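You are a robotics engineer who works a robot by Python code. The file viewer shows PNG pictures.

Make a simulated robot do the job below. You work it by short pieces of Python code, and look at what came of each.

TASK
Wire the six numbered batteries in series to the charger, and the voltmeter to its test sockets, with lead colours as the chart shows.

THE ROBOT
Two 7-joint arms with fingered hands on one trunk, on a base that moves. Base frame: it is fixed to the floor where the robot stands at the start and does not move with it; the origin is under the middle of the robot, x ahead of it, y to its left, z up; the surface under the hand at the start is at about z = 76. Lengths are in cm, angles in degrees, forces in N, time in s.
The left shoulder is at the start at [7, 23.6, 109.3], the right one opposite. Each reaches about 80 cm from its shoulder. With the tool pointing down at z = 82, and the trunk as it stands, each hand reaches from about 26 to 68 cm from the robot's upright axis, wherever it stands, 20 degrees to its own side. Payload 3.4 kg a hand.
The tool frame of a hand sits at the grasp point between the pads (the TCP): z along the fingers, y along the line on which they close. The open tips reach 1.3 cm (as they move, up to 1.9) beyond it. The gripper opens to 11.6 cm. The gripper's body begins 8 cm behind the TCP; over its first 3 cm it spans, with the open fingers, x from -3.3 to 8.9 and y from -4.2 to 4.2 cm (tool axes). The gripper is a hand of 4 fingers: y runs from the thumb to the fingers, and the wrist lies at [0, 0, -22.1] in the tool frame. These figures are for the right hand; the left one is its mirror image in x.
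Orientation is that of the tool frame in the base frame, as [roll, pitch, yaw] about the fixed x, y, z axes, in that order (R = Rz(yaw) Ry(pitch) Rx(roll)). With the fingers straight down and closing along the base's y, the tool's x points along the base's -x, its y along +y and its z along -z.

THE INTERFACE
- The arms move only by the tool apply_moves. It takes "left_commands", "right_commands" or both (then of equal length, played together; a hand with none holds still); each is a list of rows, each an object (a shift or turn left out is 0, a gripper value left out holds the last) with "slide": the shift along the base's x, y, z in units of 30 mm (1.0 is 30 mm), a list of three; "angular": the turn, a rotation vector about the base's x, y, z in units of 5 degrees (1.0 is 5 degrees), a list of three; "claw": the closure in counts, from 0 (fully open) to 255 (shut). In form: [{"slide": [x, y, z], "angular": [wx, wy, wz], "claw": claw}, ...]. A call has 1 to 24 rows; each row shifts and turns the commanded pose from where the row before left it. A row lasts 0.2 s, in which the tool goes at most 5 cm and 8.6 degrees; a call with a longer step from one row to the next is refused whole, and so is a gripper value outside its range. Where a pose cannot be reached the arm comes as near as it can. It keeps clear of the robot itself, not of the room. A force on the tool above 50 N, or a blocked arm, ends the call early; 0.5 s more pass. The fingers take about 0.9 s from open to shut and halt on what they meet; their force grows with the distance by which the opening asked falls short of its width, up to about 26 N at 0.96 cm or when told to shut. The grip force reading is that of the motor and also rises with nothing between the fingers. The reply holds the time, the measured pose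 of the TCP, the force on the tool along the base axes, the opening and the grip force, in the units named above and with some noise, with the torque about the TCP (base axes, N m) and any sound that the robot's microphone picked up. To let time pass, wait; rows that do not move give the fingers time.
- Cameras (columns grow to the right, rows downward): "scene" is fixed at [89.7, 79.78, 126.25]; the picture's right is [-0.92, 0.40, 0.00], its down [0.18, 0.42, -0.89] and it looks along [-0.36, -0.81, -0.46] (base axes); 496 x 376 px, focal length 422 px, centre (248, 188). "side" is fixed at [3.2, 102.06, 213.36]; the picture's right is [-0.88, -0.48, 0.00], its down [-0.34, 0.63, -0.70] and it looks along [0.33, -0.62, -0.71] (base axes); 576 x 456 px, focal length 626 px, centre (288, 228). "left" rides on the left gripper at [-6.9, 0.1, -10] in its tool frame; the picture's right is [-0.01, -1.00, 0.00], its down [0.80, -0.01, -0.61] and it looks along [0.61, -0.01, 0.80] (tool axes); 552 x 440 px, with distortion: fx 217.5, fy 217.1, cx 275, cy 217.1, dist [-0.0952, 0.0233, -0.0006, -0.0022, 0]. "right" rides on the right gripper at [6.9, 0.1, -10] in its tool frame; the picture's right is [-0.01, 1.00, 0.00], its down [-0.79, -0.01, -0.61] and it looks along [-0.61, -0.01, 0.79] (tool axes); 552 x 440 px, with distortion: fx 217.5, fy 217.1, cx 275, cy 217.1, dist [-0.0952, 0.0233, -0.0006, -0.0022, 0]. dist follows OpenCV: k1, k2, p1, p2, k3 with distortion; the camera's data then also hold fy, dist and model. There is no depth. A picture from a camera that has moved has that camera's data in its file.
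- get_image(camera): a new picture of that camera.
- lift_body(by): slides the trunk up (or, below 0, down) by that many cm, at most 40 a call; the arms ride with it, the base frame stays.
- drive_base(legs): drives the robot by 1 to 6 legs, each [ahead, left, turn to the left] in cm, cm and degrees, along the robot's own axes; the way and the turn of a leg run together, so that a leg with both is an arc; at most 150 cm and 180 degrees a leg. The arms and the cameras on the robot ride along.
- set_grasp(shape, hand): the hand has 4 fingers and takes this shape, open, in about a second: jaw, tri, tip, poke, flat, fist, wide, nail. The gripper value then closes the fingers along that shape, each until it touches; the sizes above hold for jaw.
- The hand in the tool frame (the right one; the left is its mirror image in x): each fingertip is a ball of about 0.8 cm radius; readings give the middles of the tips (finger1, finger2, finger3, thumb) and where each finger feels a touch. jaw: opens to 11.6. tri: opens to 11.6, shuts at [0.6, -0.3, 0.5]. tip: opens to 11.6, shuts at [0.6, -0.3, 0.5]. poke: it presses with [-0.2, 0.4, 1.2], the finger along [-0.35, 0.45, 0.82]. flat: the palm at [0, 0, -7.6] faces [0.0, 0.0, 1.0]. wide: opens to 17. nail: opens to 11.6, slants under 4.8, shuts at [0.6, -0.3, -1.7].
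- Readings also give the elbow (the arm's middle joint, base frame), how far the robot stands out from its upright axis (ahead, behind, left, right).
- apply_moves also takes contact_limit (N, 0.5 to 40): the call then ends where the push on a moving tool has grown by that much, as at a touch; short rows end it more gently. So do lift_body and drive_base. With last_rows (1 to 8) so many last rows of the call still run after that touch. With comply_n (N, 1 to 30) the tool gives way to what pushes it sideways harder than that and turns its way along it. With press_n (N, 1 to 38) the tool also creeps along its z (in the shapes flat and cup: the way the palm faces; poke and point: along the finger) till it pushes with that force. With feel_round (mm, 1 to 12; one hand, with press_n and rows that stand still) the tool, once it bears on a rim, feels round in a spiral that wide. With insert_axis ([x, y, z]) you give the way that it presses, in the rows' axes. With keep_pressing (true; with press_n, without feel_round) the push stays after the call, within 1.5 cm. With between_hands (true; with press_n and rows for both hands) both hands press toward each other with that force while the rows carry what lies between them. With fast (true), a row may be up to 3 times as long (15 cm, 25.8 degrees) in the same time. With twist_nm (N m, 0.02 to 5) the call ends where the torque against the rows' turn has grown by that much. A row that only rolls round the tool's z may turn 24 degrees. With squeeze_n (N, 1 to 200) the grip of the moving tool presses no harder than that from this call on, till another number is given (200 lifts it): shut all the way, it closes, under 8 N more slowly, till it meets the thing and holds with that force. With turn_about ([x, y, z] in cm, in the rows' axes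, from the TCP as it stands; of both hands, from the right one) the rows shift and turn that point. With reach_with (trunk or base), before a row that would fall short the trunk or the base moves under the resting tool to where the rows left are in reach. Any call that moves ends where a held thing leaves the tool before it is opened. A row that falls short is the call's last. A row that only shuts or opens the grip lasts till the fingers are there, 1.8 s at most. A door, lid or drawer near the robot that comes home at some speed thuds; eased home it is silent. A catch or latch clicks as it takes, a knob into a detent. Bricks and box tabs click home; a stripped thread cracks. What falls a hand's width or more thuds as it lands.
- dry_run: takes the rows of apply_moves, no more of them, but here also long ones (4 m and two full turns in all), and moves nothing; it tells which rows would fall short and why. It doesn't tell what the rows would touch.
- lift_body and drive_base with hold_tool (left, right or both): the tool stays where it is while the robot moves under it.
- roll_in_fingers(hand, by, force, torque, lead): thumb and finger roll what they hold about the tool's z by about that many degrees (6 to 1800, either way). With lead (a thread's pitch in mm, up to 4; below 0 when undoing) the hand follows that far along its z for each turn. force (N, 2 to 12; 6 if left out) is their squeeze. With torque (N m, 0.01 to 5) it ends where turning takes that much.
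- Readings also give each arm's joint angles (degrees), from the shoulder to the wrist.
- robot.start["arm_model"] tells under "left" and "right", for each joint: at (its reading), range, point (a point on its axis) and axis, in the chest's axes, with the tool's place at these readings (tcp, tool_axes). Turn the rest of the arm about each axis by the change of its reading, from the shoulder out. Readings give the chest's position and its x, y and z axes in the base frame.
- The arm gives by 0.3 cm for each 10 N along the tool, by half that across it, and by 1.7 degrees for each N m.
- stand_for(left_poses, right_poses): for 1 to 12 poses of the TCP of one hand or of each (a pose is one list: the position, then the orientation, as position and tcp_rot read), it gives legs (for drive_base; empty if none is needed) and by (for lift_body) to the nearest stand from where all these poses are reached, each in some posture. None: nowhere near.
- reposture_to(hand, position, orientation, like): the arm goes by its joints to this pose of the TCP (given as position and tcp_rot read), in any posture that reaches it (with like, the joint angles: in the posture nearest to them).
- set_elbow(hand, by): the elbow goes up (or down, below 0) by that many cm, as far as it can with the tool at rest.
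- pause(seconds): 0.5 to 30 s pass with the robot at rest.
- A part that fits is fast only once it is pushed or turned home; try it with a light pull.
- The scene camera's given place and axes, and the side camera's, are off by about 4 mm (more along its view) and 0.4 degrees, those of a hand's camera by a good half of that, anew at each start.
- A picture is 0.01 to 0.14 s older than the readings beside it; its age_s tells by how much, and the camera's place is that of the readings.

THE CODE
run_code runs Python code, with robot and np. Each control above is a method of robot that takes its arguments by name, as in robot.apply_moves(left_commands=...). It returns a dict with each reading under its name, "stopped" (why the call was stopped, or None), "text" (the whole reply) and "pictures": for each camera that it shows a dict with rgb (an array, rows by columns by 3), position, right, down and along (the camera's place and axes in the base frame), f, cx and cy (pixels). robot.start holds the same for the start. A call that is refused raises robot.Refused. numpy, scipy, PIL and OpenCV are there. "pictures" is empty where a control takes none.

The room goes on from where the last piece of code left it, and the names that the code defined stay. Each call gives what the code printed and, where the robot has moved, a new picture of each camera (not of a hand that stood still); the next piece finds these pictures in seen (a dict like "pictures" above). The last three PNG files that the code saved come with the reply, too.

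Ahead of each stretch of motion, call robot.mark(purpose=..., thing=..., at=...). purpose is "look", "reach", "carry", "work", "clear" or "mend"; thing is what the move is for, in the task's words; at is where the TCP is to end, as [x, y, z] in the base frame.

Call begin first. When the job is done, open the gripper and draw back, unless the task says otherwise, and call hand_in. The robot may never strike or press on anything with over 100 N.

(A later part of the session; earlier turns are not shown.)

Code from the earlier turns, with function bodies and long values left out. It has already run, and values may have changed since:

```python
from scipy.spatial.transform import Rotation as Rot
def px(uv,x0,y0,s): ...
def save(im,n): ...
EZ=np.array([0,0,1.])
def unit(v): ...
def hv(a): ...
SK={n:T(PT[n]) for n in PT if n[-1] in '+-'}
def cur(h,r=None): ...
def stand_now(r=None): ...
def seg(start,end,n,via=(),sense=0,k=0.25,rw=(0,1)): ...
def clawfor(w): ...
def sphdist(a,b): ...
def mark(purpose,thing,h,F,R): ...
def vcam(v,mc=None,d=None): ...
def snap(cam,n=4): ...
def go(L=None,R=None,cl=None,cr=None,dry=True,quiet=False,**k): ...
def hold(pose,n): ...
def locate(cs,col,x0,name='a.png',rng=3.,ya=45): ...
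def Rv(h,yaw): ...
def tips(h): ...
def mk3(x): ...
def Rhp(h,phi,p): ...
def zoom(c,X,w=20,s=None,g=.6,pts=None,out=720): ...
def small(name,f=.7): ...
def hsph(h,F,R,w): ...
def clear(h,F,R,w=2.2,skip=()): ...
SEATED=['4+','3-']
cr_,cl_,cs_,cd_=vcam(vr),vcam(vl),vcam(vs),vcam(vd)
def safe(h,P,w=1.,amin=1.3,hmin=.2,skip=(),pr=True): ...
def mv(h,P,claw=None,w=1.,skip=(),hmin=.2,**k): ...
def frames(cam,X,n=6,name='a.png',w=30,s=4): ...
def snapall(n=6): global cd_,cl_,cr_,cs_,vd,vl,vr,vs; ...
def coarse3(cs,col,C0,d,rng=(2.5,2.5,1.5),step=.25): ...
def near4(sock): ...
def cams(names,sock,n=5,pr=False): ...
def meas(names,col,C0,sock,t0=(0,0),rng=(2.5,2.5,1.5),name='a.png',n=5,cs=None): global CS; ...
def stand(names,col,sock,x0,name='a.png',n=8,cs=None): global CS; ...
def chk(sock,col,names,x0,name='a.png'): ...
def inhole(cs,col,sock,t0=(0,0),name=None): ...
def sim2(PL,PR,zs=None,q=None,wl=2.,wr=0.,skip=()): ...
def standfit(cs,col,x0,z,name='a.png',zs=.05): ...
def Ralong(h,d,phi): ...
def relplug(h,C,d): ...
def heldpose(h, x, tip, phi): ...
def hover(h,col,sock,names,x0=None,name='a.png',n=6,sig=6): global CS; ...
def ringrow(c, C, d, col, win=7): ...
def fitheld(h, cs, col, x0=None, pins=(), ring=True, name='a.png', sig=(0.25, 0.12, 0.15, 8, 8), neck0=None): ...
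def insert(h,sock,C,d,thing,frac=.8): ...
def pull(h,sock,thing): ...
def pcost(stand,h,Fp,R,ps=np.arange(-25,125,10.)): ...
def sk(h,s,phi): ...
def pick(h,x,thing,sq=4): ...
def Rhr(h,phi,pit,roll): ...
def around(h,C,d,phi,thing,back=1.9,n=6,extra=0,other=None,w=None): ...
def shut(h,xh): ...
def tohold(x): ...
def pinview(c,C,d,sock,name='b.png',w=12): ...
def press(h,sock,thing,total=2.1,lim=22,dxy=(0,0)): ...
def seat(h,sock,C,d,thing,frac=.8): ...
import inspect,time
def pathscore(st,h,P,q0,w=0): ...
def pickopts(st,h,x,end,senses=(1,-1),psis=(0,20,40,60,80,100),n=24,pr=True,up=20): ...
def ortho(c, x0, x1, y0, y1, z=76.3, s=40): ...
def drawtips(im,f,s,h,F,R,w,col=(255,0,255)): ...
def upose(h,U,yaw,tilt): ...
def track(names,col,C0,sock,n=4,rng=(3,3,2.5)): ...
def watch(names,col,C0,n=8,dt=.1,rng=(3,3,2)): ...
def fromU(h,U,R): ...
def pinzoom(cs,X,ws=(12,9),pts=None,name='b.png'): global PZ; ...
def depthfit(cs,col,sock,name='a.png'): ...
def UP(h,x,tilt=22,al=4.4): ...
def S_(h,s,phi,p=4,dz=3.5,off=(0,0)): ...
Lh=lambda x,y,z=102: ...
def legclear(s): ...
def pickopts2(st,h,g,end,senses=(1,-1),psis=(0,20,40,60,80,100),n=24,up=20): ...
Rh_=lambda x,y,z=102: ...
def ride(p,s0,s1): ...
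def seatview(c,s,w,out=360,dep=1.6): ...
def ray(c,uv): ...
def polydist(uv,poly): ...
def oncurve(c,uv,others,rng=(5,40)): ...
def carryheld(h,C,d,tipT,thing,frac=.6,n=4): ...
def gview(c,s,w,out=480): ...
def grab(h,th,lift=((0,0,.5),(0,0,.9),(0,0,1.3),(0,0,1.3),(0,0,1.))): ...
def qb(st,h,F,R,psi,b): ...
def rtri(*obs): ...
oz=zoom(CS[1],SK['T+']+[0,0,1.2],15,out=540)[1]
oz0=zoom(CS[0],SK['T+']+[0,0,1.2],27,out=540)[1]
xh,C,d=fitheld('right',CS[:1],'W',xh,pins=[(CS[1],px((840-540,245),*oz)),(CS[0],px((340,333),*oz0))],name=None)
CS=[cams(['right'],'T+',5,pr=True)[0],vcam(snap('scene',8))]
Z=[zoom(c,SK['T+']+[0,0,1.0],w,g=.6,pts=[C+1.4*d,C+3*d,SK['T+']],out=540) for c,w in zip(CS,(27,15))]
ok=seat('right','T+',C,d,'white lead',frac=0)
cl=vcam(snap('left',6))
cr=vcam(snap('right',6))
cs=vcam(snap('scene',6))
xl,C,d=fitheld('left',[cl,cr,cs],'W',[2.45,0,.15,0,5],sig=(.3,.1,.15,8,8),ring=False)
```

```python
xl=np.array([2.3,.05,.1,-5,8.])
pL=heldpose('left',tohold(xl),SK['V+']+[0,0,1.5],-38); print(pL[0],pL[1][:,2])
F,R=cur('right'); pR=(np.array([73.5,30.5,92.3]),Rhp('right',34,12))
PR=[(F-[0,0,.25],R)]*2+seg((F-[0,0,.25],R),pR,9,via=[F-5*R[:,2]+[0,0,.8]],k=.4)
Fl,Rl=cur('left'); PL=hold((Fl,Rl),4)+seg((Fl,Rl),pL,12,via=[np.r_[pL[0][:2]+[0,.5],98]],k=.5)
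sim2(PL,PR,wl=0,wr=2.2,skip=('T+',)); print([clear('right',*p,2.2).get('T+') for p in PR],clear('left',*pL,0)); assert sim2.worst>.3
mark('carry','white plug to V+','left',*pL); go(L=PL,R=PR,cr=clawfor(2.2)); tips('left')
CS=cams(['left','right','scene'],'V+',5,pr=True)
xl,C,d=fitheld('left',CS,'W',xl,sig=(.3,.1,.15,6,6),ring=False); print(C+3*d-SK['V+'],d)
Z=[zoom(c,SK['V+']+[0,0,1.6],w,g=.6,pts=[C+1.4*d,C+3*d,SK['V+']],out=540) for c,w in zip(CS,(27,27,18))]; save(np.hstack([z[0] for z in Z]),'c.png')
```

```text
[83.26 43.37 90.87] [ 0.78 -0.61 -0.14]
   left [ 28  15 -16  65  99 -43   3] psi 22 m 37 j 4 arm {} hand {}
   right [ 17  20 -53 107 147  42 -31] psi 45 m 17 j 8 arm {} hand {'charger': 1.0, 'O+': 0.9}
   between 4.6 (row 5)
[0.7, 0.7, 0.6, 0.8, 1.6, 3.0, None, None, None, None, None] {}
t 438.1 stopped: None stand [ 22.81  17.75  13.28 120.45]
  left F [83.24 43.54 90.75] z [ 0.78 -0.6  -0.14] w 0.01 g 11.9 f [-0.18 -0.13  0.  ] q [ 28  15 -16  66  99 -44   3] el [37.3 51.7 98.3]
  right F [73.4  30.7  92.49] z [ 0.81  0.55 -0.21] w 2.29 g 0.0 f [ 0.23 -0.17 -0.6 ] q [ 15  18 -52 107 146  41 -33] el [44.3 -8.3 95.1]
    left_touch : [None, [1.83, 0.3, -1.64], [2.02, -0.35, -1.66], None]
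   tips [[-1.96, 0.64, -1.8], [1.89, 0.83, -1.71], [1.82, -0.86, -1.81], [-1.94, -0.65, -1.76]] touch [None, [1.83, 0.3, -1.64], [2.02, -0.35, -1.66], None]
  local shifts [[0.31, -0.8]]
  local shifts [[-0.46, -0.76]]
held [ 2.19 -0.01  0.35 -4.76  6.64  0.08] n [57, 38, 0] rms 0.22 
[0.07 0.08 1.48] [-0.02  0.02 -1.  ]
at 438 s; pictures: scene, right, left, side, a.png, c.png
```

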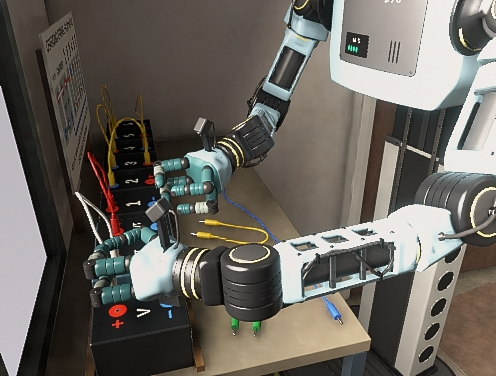

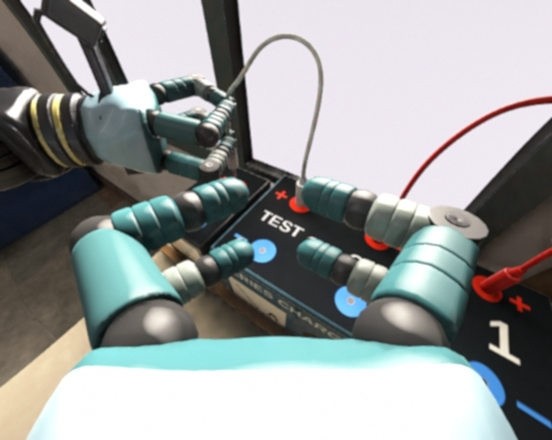

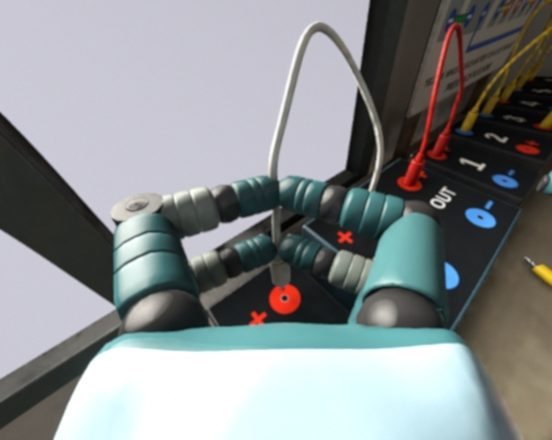

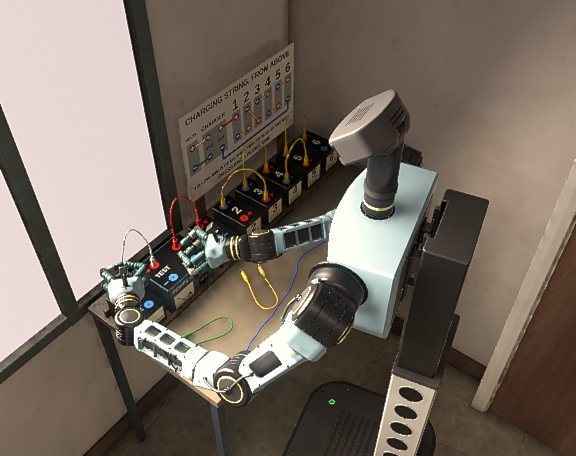

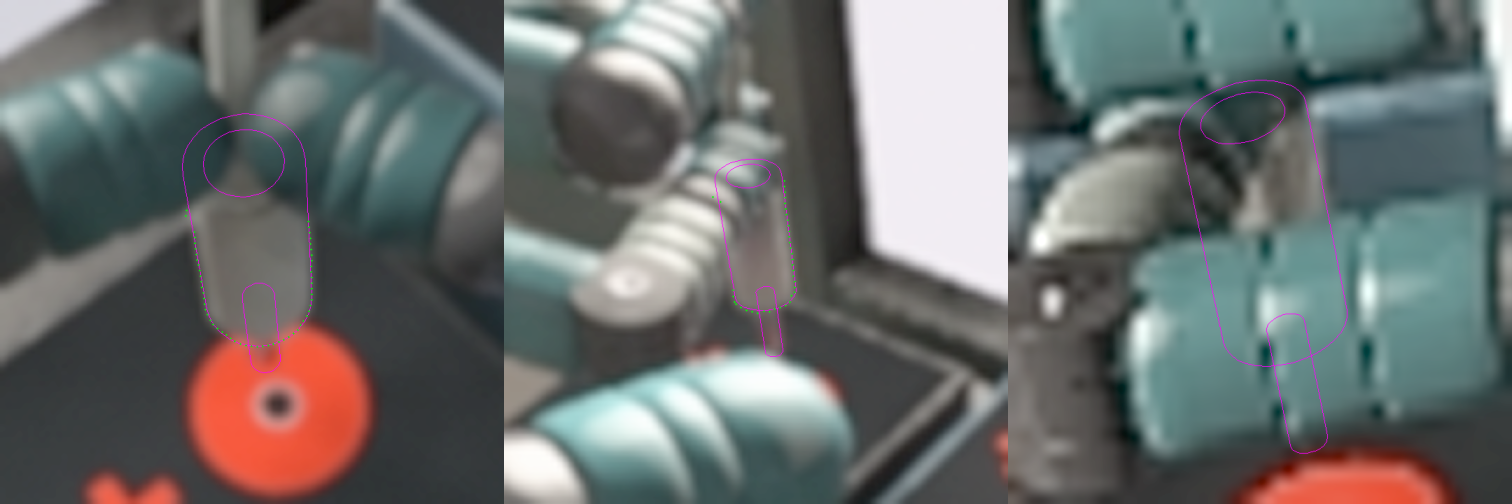

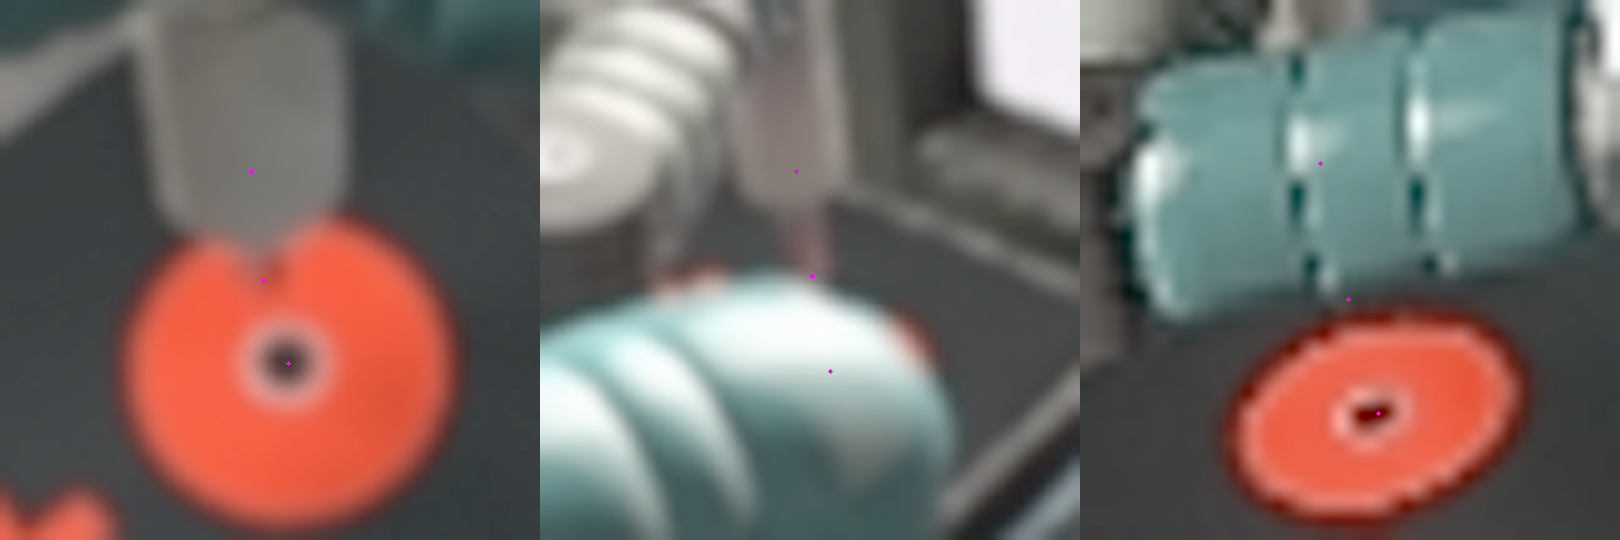

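```python
ok=seat('left','V+',C,d,'white lead',frac=.3); print(ok,cur('left')[0]-SK['V+'],SEATED)
```

```text
t 440.7 stopped: stopped in row 8 (left hand): the force on the tool changed by as much as was asked; the commanded pose now lies on the row's line, as far along as the tool got stand [ 22.79  17.75  13.28 120.45]
  left F [83.02 43.33 88.72] z [ 0.79 -0.6  -0.13] w 0.01 g 19.2 f [0.18 0.83 1.5 ] q [ 27  13 -14  61 101 -45  -3] el [37.  50.5 97.9]
    left_touch : [None, [1.92, 0.4, -1.61], [1.85, -0.36, -1.59], None]
    stopped in row 8 (left hand) : the force on the tool changed by as much as was asked; the commanded pose now lies on the row's line, as far along as the tool got
pin depth 0.55
t 443.0 stopped: stopped in row 8 (left hand): the force on the tool changed by as much as was asked; the commanded pose now lies on the row's line, as far along as the tool got stand [ 22.64  17.57  13.28 120.4 ]
  left F [83.16 43.57 87.4 ] z [ 0.78 -0.6  -0.14] w 0.01 g 25.5 f [-2.36  0.97  9.1 ] q [ 29  11 -13  57 101 -46  -6] el [37.8 50.  98.2]
    left_touch : [None, [1.92, 0.34, -1.58], [2.02, -0.31, -1.62], None]
    heard : snap
    stopped in row 8 (left hand) : the force on the tool changed by as much as was asked; the commanded pose now lies on the row's line, as far along as the tool got
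   tips [[-1.91, 0.55, -1.88], [1.95, 0.79, -1.81], [1.92, -0.73, -1.85], [-1.96, -0.61, -1.91]] touch [None, [1.92, 0.34, -1.58], [2.02, -0.31, -1.62], None]
t 444.1 stopped: None stand [ 22.89  17.68  13.28 120.51]
  left F [83.15 43.6  87.5 ] z [ 0.78 -0.61 -0.14] w 0.01 g 4.4 f [-3.73  0.39 -2.99] q [ 28  12 -13  58 101 -46  -6] el [37.7 50.3 98.1]
    left_touch : [None, [1.86, 0.24, -1.57], [1.97, -0.37, -1.47], None]
   tips [[-1.95, 0.53, -1.68], [1.88, 0.66, -1.79], [1.9, -0.8, -1.75], [-1.92, -0.61, -1.83]] touch [None, [1.86, 0.24, -1.57], [1.97, -0.37, -1.47], None]
True [-0.21  0.25  3.47] ['4+', '3-', '5-', '6+', '4-', '5+', '3+', '2-', 'O+', '1+', 'T+', 'V+']
at 444 s; pictures: scene, left, side
```

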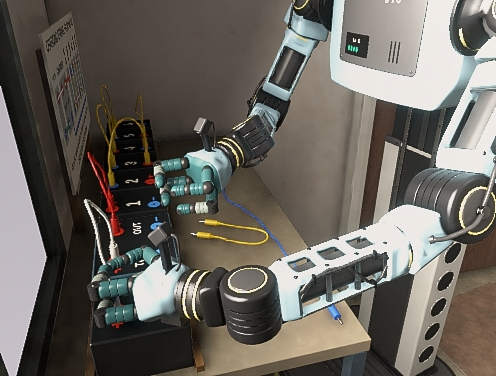

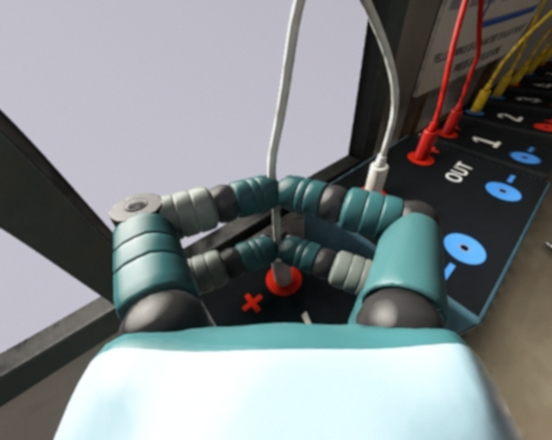

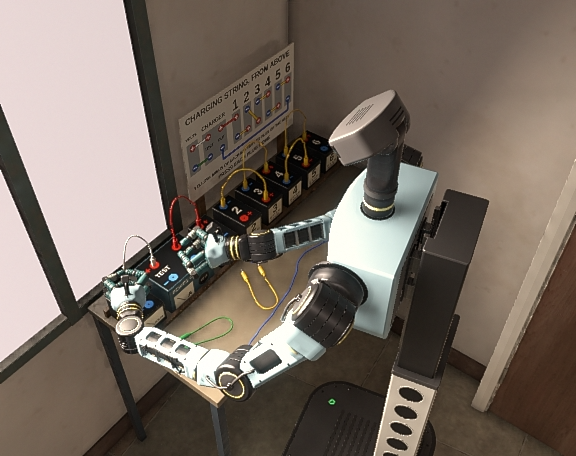

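```python
ga=locate([cs],'G',[65,44,72],name='a.png',rng=2,ya=25); gb=locate([cs],'G',[61.3,44.7,70],name=None,rng=1.5,ya=25); small('a.png')
im,f,s=ortho(cs,50,74,26,51,76.4,s=27); save(im,'b.png')
h='left'; st=stand_now(); F,R=cur(h)
for x in(ga,gb):
    Fg=np.r_[x[:2]-2.65*hv(x[2])[:2],77.08]; Rg=Rv(h,x[2]); pg=(Fg+[0,0,5],Rg)
    w1=(F-5*R[:,2]+[0,0,2.2],R)
    PL=[(F-[0,0,.1],R)]*2+seg((F-[0,0,.1],R),pg,20,via=[F-7*R[:,2]+[0,0,3],np.array([68,48,94.]),pg[0]+[0,0,6]],k=.3,rw=(.15,.95))
    print(x,'step',max(np.degrees(np.linalg.norm(Rot.from_matrix(a[1].T@b[1]).as_rotvec())) for a,b in zip(PL,PL[1:])))
    sim2(PL,[cur('right')],wl=2.0,wr=2.2,skip=('V+',)); print([clear('left',*p,2.).get('V+') for p in PL])
```

```text
fit [66.32 42.35 73.92] bias -0.43 n [38] rms 0.20 
fit [63.01 43.56 65.57] bias -0.45 n [39] rms 0.19 
[66.32 42.35 73.92] step 9.26313076585458
   left [ 41  24 -58  89  46 -95  21] psi 60 m 20 j 8 arm {} hand {'charger': 1.1, 'V': 1.8}
   right [ 15  18 -52 106 147  41 -33] psi 43 m 17 j 0 arm {} hand {}
   between -0.9 (row 19)
[0.5, 0.5, 0.5, 0.6, 1.1, 2.1, None, None, None, None, None, None, None, None, None, None, None, None, None, None, None, None]
[63.01 43.56 65.57] step 9.73621298853187
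   left [ 37  32 -58 100  47 -95  16] psi 62 m 20 j 8 arm {} hand {'charger': 1.1, 'V': 1.8}
   right [ 15  18 -52 106 147  41 -33] psi 43 m 17 j 0 arm {} hand {}
   between 2.5 (row 16)
[0.5, 0.5, 0.5, 0.6, 1.1, 2.1, None, None, None, None, None, None, None, None, None, None, None, None, None, None, None, None]
at 444 s; pictures: a.png, b.png
```

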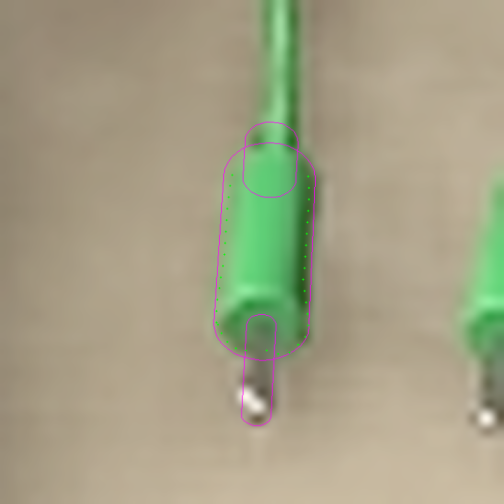

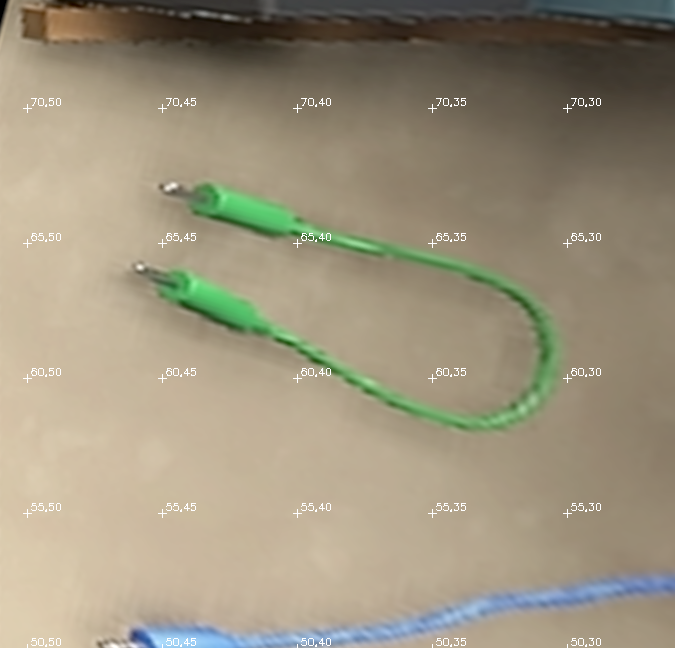

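```python
h='left'; th='green lead'; x=gb
Fg=np.r_[x[:2]-2.65*hv(x[2])[:2],77.08]; Rg=Rv(h,x[2]); pg=(Fg+[0,0,4],Rg)
PL=[(F-[0,0,.1],R)]*2+seg((F-[0,0,.1],R),pg,22,via=[F-7*R[:,2]+[0,0,3],np.array([66,49,94.]),pg[0]+[0,2,6]],k=.2,rw=(.13,.97))
print('step',max(np.degrees(np.linalg.norm(Rot.from_matrix(a[1].T@b[1]).as_rotvec())) for a,b in zip(PL,PL[1:])))
qL,qR=sim2(PL,[cur('right')],wl=2.0,wr=2.2,skip=('V+',)); w0=sim2.worst
hp=(np.array([75,37.,104.5]),Rhr(h,-66,30,-5))
sim2(seg((Fg,Rg),hp,22,via=[Fg+[0,2,14],np.array([64,43,106.])],k=.2),[cur('right')],q=(qL,qR),wl=0,wr=2.2)
assert w0>.9
mark('reach',th,h,*pg); go(L=PL,cl=[clawfor(2.2)]*10+[clawfor(1.6)]*14)
snapall(5); x=locate([cl_],'G',x,name='b.png',rng=.8,ya=12); small('b.png'); Fg=np.r_[x[:2]-2.65*hv(x[2])[:2],77.08]; Rg=Rv(h,x[2])
im,f,s=ortho(cl_,54,70,30,48,76.5,s=42); drawtips(im,f,s,h,Fg,Rg,1.6); save(im,'a.png')
```

```text
step 7.376848780297903
   left [ 35  30 -57  99  45 -94  15] psi 60 m 20 j 7 arm {} hand {'charger': 1.1, 'V': 1.8}
   right [ 15  18 -52 106 147  41 -33] psi 43 m 17 j 0 arm {} hand {}
   between 3.4 (row 22)
   left [ 40  21 -21  91  80 -79  40] psi 30 m 23 j 5 arm {} hand {'table': 0.5}
   right [ 15  18 -52 106 147  41 -33] psi 43 m 17 j 0 arm {} hand {}
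   between 2.4 (row 6)
t 449.4 stopped: None stand [ 22.89  17.62  13.27 120.52]
  left F [62.07 41.13 81.36] z [-0.   -0.01 -1.  ] w 1.61 g 0.0 f [ 0.23 -0.88  0.8 ] q [ 36  31 -58 100  47 -94  16] el [ 36.6  57.5 101.7]
fit [62.99 43.49 63.74] bias -0.51 n [77] rms 0.19
at 449 s; pictures: scene, left, side, b.png, a.png
```

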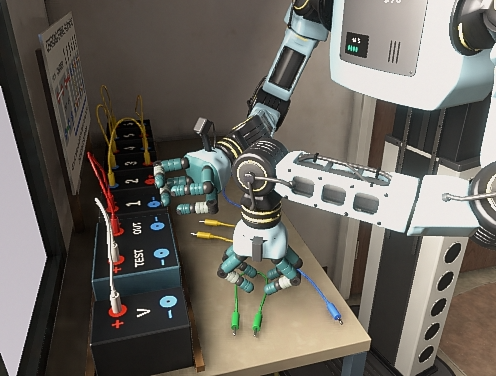

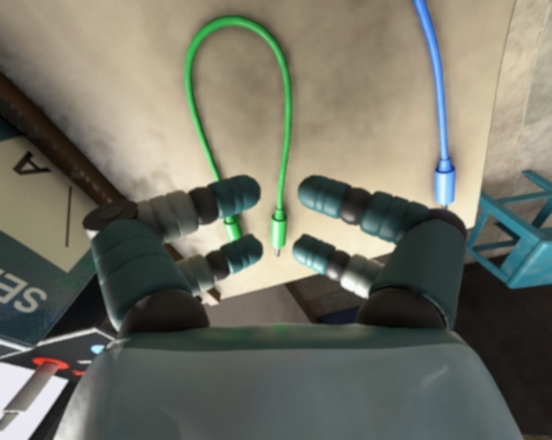

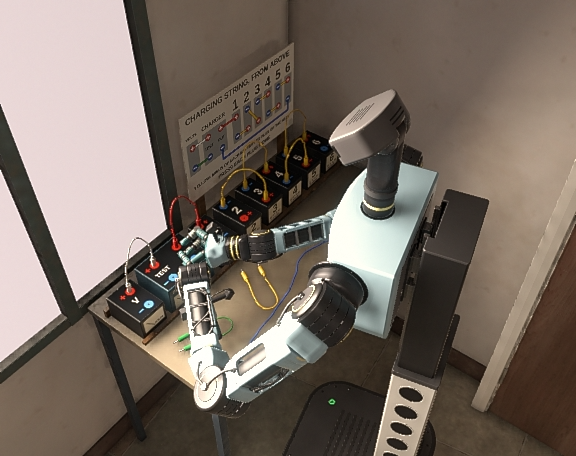

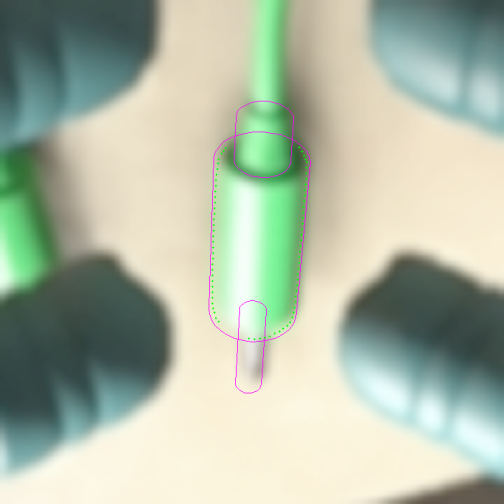

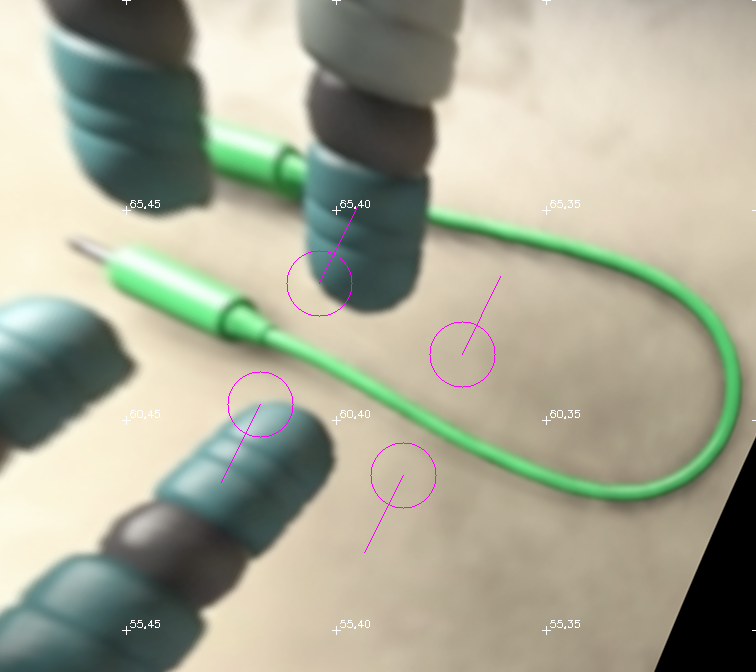

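```python
h='left'; Fg=np.array([61.89,41.23,77.08]); Rg=Rv(h,62)
P=seg(cur(h),(Fg,Rg),5,via=[Fg+[0,0,1.5]],k=.4); sim2(P,[cur('right')],wl=1.6,wr=2.2)
mark('reach',th,h,Fg,Rg); go(L=P)
c=vcam(snap(h,4)); im,f,s=ortho(c,55,70,32,47,76.4,s=45); drawtips(im,f,s,h,*cur(h),1.6); save(im,'a.png')
grab(h,th,((0,0,.5),(0,0,.9),(0,.2,1.3),(0,.3,1.3),(0,.3,1.)))
```

```text
left [ 34  30 -60  94  44 -88  10] psi 62 m 22 j 1 arm {} hand {'table': 0.2}
   right [ 15  18 -52 106 147  41 -32] psi 43 m 17 j 0 arm {} hand {}
   between 3.2 (row 4)
t 450.8 stopped: None stand [ 22.89  17.62  13.28 120.52]
  left F [61.79 41.23 77.3 ] z [-0. -0. -1.] w 1.61 g 0.1 f [-0.03 -0.51  0.3 ] q [ 34  30 -61  95  44 -88  11] el [ 36.   57.1 100.8]
t 453.4 stopped: None stand [ 22.86  17.62  13.28 120.52]
  left F [61.81 41.09 77.05] z [ 0.  0. -1.] w 0.0 g 26.2 f [-0.06  0.23  2.48] q [ 34  30 -61  94  44 -88  11] el [ 36.   56.7 100.6]
   tips [[-1.9, 0.62, -1.64], [1.88, 0.51, -1.75], [1.92, -0.52, -1.64], [-1.87, -0.56, -1.68]] touch None
t 455.1 stopped: None stand [ 22.89  17.63  13.28 120.52]
  left F [61.66 42.24 82.01] z [ 0.  0. -1.] w 0.0 g 11.7 f [-0.09  0.59 -0.2 ] q [ 36  34 -58 102  47 -94  12] el [ 36.   58.4 102.1]
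   tips [[-1.89, 0.68, -1.6], [1.93, 0.44, -1.79], [1.85, -0.57, -1.65], [-1.9, -0.67, -1.69]] touch None
at 455 s; pictures: scene, left, side, a.png
```

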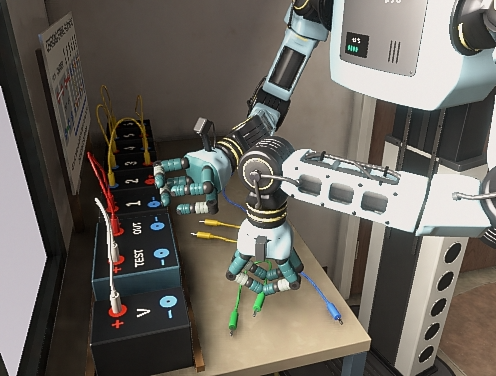

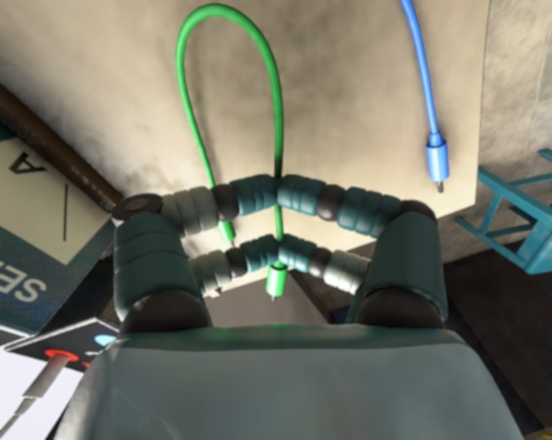

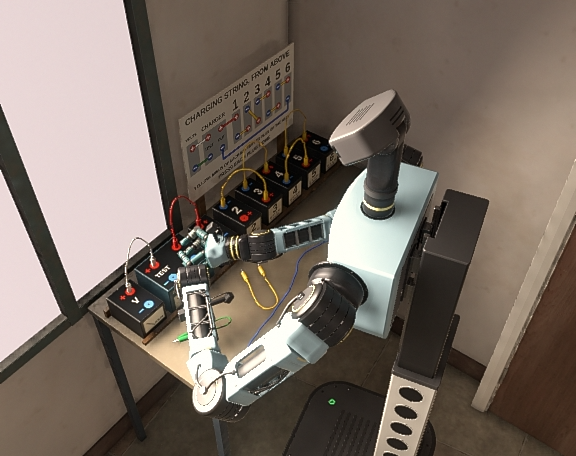

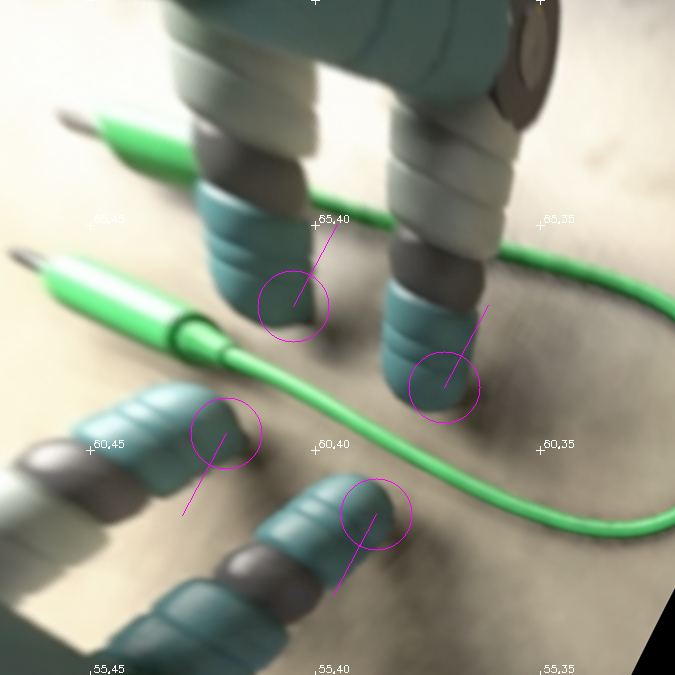

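```python
h='left'; F,R=cur(h)
hp=(np.array([76,37.7,105.]),Rhr(h,-64,30,-3))
P=seg((F,R),hp,24,via=[F+[0,1,14],np.array([62,47,108.]),np.array([77,48,105.])],k=.25,rw=(0,.8))
sim2(P,[cur('right')],wl=0,wr=2.2); assert sim2.worst>1
print([round(float(sphdist(hsph('right',*cur('right'),2.2),np.array([np.r_[l[0]+5*unit(np.r_[(l[1][:,2]-l[1][:,0])[:2],0])+[0,0,z],.65] for z in(-16,-14,-11,-8,-4)]))),1) for l in P])
print([np.round(p[0]).astype(int).tolist() for p in P])
```

```text
left [ 43  22 -22  88  81 -78  42] psi 31 m 20 j 4 arm {} hand {}
   right [ 15  18 -52 106 147  41 -32] psi 43 m 17 j 0 arm {} hand {}
   between 2.9 (row 4)
[15.6, 14.9, 13.7, 12.1, 10.2, 8.2, 6.5, 5.5, 5.1, 4.8, 4.5, 4.6, 4.5, 4.7, 5.3, 5.5, 5.7, 5.4, 5.0, 4.6, 4.3, 4.0, 3.6, 3.4]
[[62, 42, 82], [62, 42, 83], [62, 42, 84], [62, 43, 86], [62, 43, 88], [62, 43, 91], [62, 44, 93], [63, 44, 96], [63, 45, 98], [64, 45, 100], [65, 45, 101], [67, 45, 102], [68, 45, 103], [69, 45, 104], [71, 45, 105], [72, 45, 105], [73, 44, 105], [75, 43, 105], [75, 42, 105], [76, 40, 105], [76, 39, 105], [76, 38, 105], [76, 38, 105], [76, 38, 105]]
at 455 s; pictures: none, as the robot has not moved
```

```python
mark('carry',th,h,*hp); go(L=P); tips(h)
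S=[]
for i in range(6): S.append((vcam(snap('right',1)),vcam(snap('scene',1)))); time.sleep(.15)
for s_ in S:
    C,sc=coarse3(list(s_),'G',np.array([78.5,34.,91]),-EZ,(4,4,3)); print(np.round(C,1),round(sc,2))
X=C; save(np.vstack([np.hstack([zoom(s_[k],X,w,g=.7,out=240)[0] for s_ in S]) for k,w in((0,60),(1,40))]),'b.png')
```

```text
t 460.4 stopped: None stand [ 22.93  17.64  13.27 120.52]
  left F [ 76.1   37.48 104.86] z [ 0.4  -0.77 -0.5 ] w 0.0 g 11.3 f [0.03 0.51 0.2 ] q [ 43  22 -23  89  81 -78  43] el [ 41.   55.7 103.7]
   tips [[-1.89, 0.68, -1.6], [1.93, 0.44, -1.79], [1.93, -0.46, -1.73], [-1.9, -0.56, -1.67]] touch None
[78.  33.2 90.8] 1.78
[78.2 32.8 90.5] 1.78
[78.2 32.5 90.2] 1.88
[78.2 32.2 90.2] 1.89
[78.5 32.2 90.5] 1.88
[78.5 32.2 90. ] 1.83
at 462 s; pictures: scene, left, side, b.png
```

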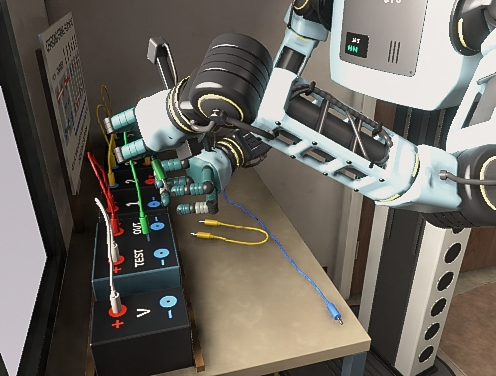

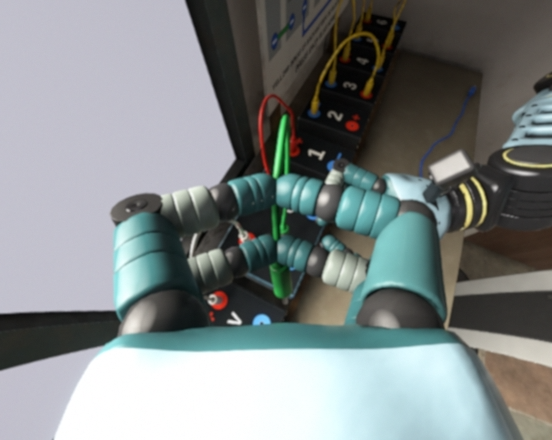

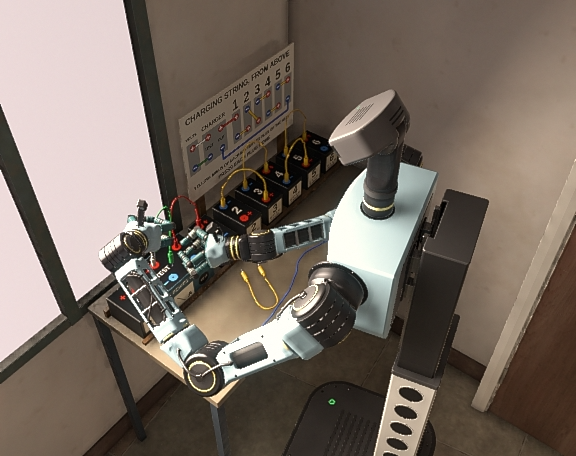

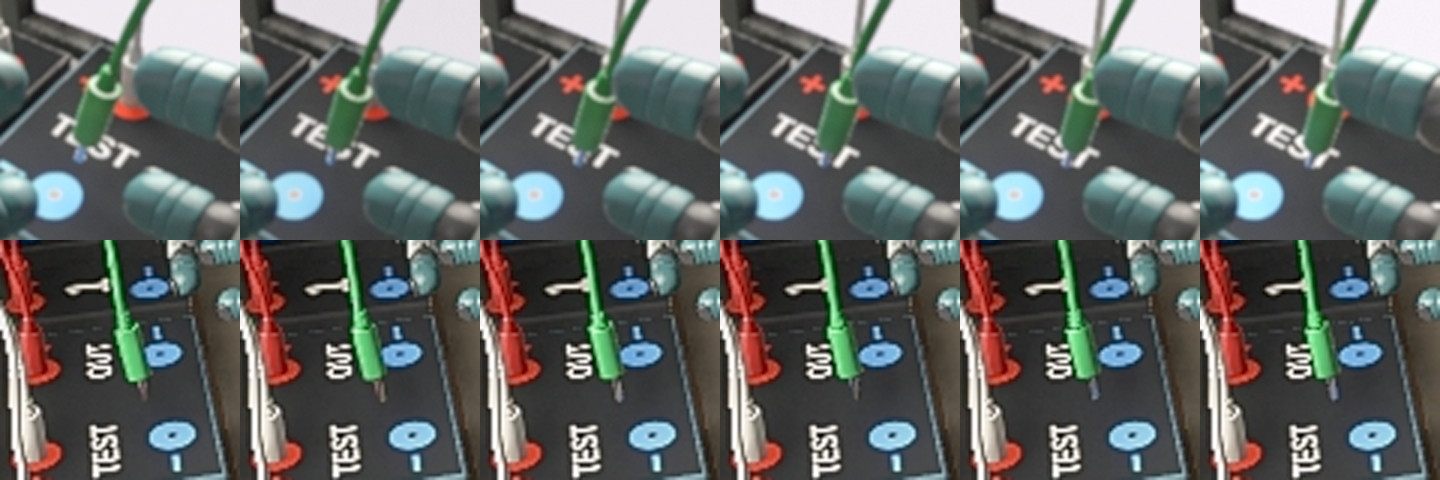

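```python
x=meas(None,'G',C,'T-',cs=list(S[-1]),rng=(.6,.6,.8),t0=(0,8),name=None); C,d=mk3(x); dz=(C+3*d)[2]-86.03
F,R=cur('left'); F1=F+[-.3,.5,-dz-.05]; F2=F+[-.5,1.4,-dz-.4]
P=seg((F,R),(F1,R),4,k=.5)+seg((F1,R),(F2,R),3,k=.4)
sim2(P,[cur('right')],wl=0,wr=2.2)
mark('carry',th,'left',F2,R); go(L=P)
CS=[cams(['right'],'T-',5)[0],vcam(snap('scene',6))]
x=meas(None,'G',[78,33,89],'T-',cs=CS,rng=(2,2,.5),t0=(0,5),name=None); C,d=mk3(x)
C,d=standfit(CS,'G',[*(C+3*d)[:2],*x[3:5]],86.0,zs=.1); print(C,d)
```

```text
fit [78.39 32.09 90.41 -8.16  7.96] bias -0.36 n [75, 41] rms 0.32 
score 1.92 tip rel T- [ 1.62 -1.57  1.44] d [-0.14  0.14 -0.98]
   left [ 41  24 -23  88  83 -77  39] psi 32 m 37 j 1 arm {} hand {}
   right [ 15  18 -52 106 147  41 -32] psi 43 m 17 j 0 arm {} hand {}
   between 6.4 (row 4)
t 463.5 stopped: None stand [ 22.91  17.66  13.27 120.52]
  left F [ 75.7   39.   103.07] z [ 0.4  -0.77 -0.5 ] w 0.0 g 12.0 f [ 0.4  -0.65  0.3 ] q [ 40  24 -22  88  82 -77  40] el [ 39.9  56.3 102.8]
fit [78.41 32.31 88.96 -2.82  3.17] bias -0.20 n [76, 42] rms 0.18 
score 1.90 tip rel T- [ 1.91 -1.59 -0.05] d [-0.05  0.06 -1.  ]
fit [78.27 32.49 85.98 -2.74  3.3 ] bias -0.19 n [76, 42] rms 0.18 
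[78.41 32.32 88.97] [-0.05  0.06 -1.  ]
at 464 s; pictures: scene, left, side, a.png
```

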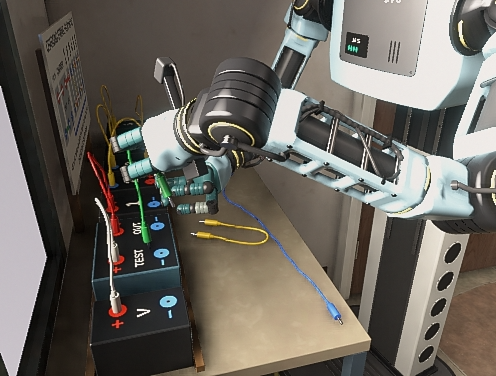

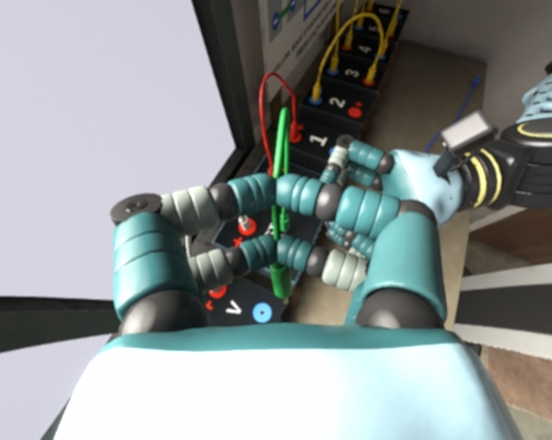

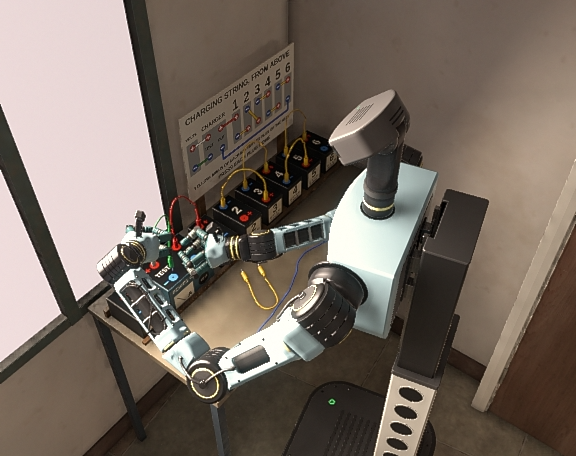

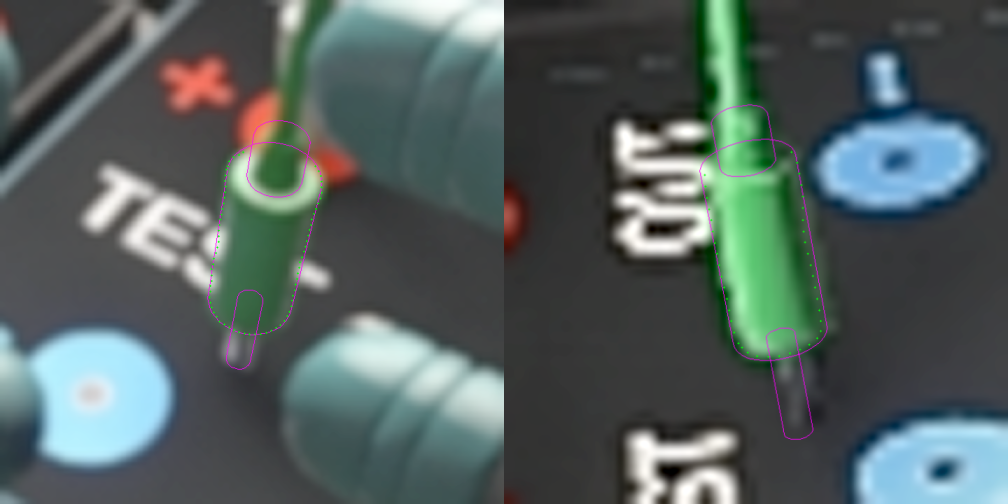

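```python
xh=around('right',C,d,26,th,n=6,extra=0)
CS=[cams(['right'],'T-',5)[0],vcam(snap('scene',6))]
xh,C,d=fitheld('right',CS,'G',xh,sig=(.2,.3,.3,4,4)); print(C+3*d,d)
```

```text
left [ 41  23 -22  87  82 -78  39] psi 31 m 37 j 1 arm {} hand {}
   right [ 15   7 -47  87 112  33  -3] psi 34 m 22 j 15 arm {} hand {}
   between 6.2 (row 5)
t 465.8 stopped: None stand [ 22.92  17.67  13.28 120.52]
  right F [78.58 32.14 91.27] z [ 0.9   0.44 -0.02] w 2.29 g 0.0 f [ 0.62 -0.11  0.2 ] q [ 13   5 -44  88 111  31  -5] el [43.2 -1.8 94.5]
axis in hand y -0.07 z -0.04 along 2.31 d [-1. -0.  0.]
held [ 2.36 -0.12  0.17 -0.14 -3.14 -0.32] n [77, 36] rms 0.23 ring 15.4
[78.15 32.51 85.95] [-0.1   0.03 -0.99]
at 466 s; pictures: scene, right, side, a.png
```

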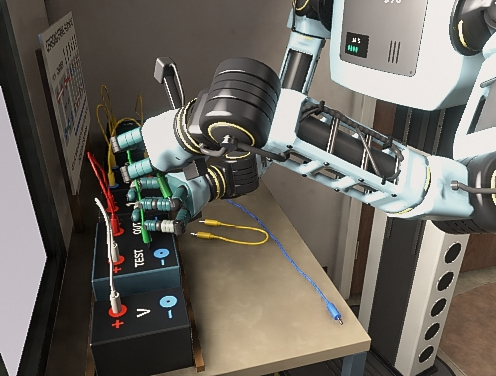

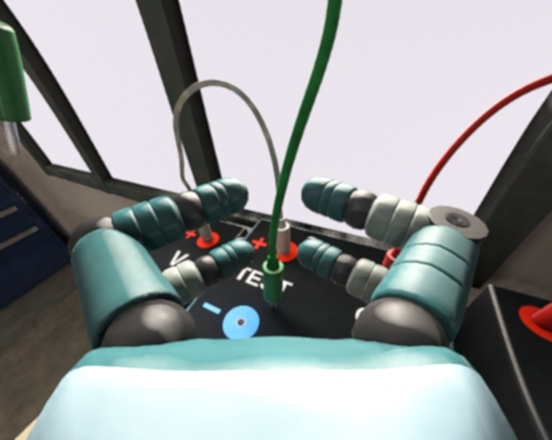

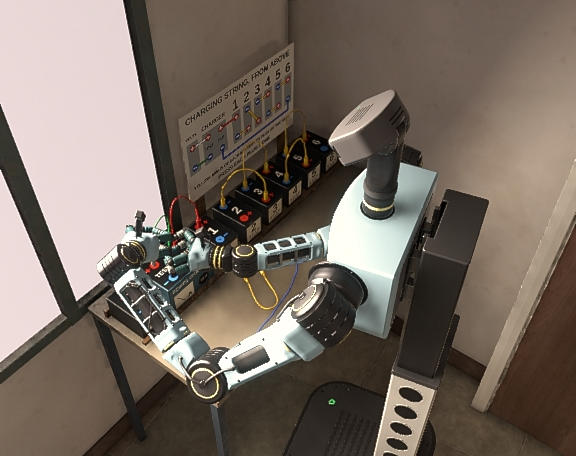

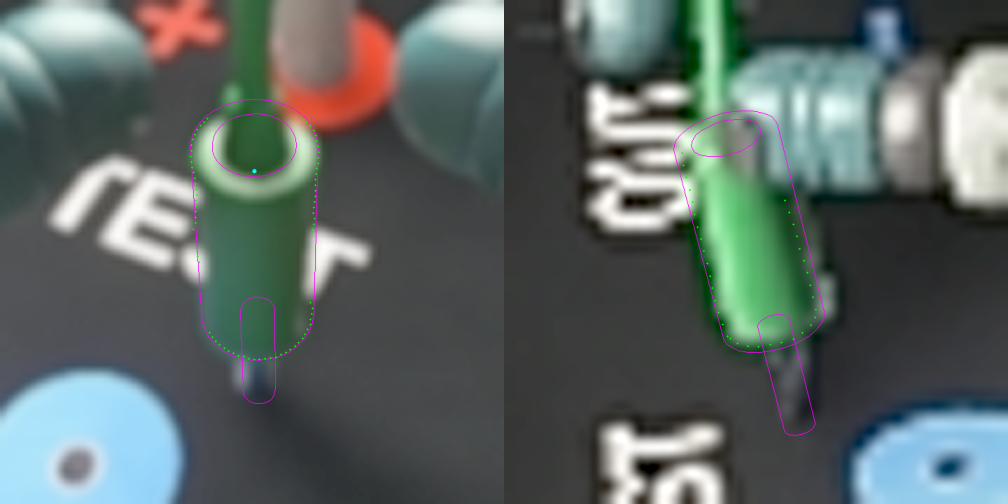

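```python
xh[:3]=[2.33,-.1,.08]
ok=shut('right',xh); print(ok)
CS=[cams(['right'],'T-',5)[0],vcam(snap('scene',6))]
xh,C,d=fitheld('right',CS,'G',[2.25,0,.08,0,0],name=None); print(C+3*d,d)
x2=xh.copy(); x2[3]=x2[3]*.6+1; x2[4]=max(x2[4],1.)
Fp,Rp=heldpose('right',tohold(x2),SK['T-']+[0,0,.7],24); print(Fp,Rp[:,2])
F,R=cur('right'); PR=seg((F,R),(Fp,Rp),7,via=[F+[0,0,1.3]],k=.5)
pL=(np.array([75.6,42.0,101.8]),Rhr('left',-52,16,0)); PL=seg(cur('left'),pL,7,via=[np.array([75.6,41.5,103.])],k=.5)
sim2(PL,PR,wl=0,wr=0)
if ok and sim2.worst>.5:
    mark('carry','green plug to TEST-','right',Fp,Rp); go(L=PL,R=PR); tips('right'); tips('left')
    CS=[cams(['right'],'T-',5,pr=True)[0],vcam(snap('scene',6)),vcam(snap('left',4))]
    xh,C,d=fitheld('right',CS[:2],'G',x2); print(C+3*d-SK['T-'],d)
    Z=[zoom(c,SK['T-']+[0,0,1.2],w,g=.6,pts=[C+1.4*d,C+3*d,SK['T-']],out=540) for c,w in zip(CS,(27,15,27))]; save(np.hstack([z[0] for z in Z]),'c.png')
```

```text
t 470.2 stopped: None stand [ 22.92  17.68  13.28 120.52]
  right F [78.5  32.19 91.26] z [ 0.9   0.44 -0.02] w 0.0 g 25.6 f [ 0.03  0.02 -0.01] q [ 13   4 -44  87 111  31  -5] el [43.  -2.2 94.4]
    right_touch : [None, [-1.84, 0.27, -1.96], [-1.99, -0.19, -1.82], None]
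   tips [[1.89, 0.71, -1.84], [-1.9, 0.78, -1.79], [-1.9, -0.74, -1.82], [1.89, -0.55, -1.71]] touch [None, [-1.84, 0.27, -1.96], [-1.99, -0.19, -1.82], None]
True
held [ 2.49 -0.    0.07 -0.03 -1.4  -0.52] n [42, 38] rms 0.21 ring 3.0
[78.17 32.47 85.78] [-0.07  0.04 -1.  ]
[76.29 34.04 92.22] [ 0.91  0.41 -0.02]
   left [ 27  24 -12  93  86 -65  37] psi 24 m 38 j 3 arm {} hand {}
   right [ 13   2 -47  88 110  37  -9] psi 30 m 24 j 1 arm {} hand {}
   between 5.0 (row 6)
t 472.6 stopped: None stand [ 22.9   17.69  13.28 120.52]
  left F [ 75.55  41.82 101.9 ] z [ 0.59 -0.76 -0.28] w 0.0 g 12.2 f [-0.35 -0.35 -0.2 ] q [ 26  24 -12  94  86 -64  38] el [34.9 55.6 99.4]
  right F [76.3  34.05 92.24] z [ 0.91  0.41 -0.02] w 0.0 g 25.8 f [ 0.4   0.06 -0.4 ] q [ 12   1 -46  89 109  37 -10] el [42.1 -0.4 94. ]
    right_touch : [None, [-1.94, 0.33, -1.91], [-1.98, -0.31, -1.95], None]
   tips [[1.89, 0.71, -1.84], [-1.9, 0.78, -1.79], [-1.9, -0.74, -1.82], [1.84, -0.63, -1.79]] touch [None, [-1.94, 0.33, -1.91], [-1.98, -0.31, -1.95], None]
   tips [[-1.89, 0.68, -1.6], [1.93, 0.44, -1.79], [1.93, -0.46, -1.73], [-1.9, -0.56, -1.67]] touch None
  local shifts [[1.12, -1.13]]
held [ 2.28 -0.01 -0.1  -1.65 -1.12 -0.47] n [76, 38] rms 0.19 ring 7.3
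[-0.43  0.12  0.94] [-0.05  0.03 -1.  ]
at 473 s; pictures: scene, right, left, side, a.png, c.png
```

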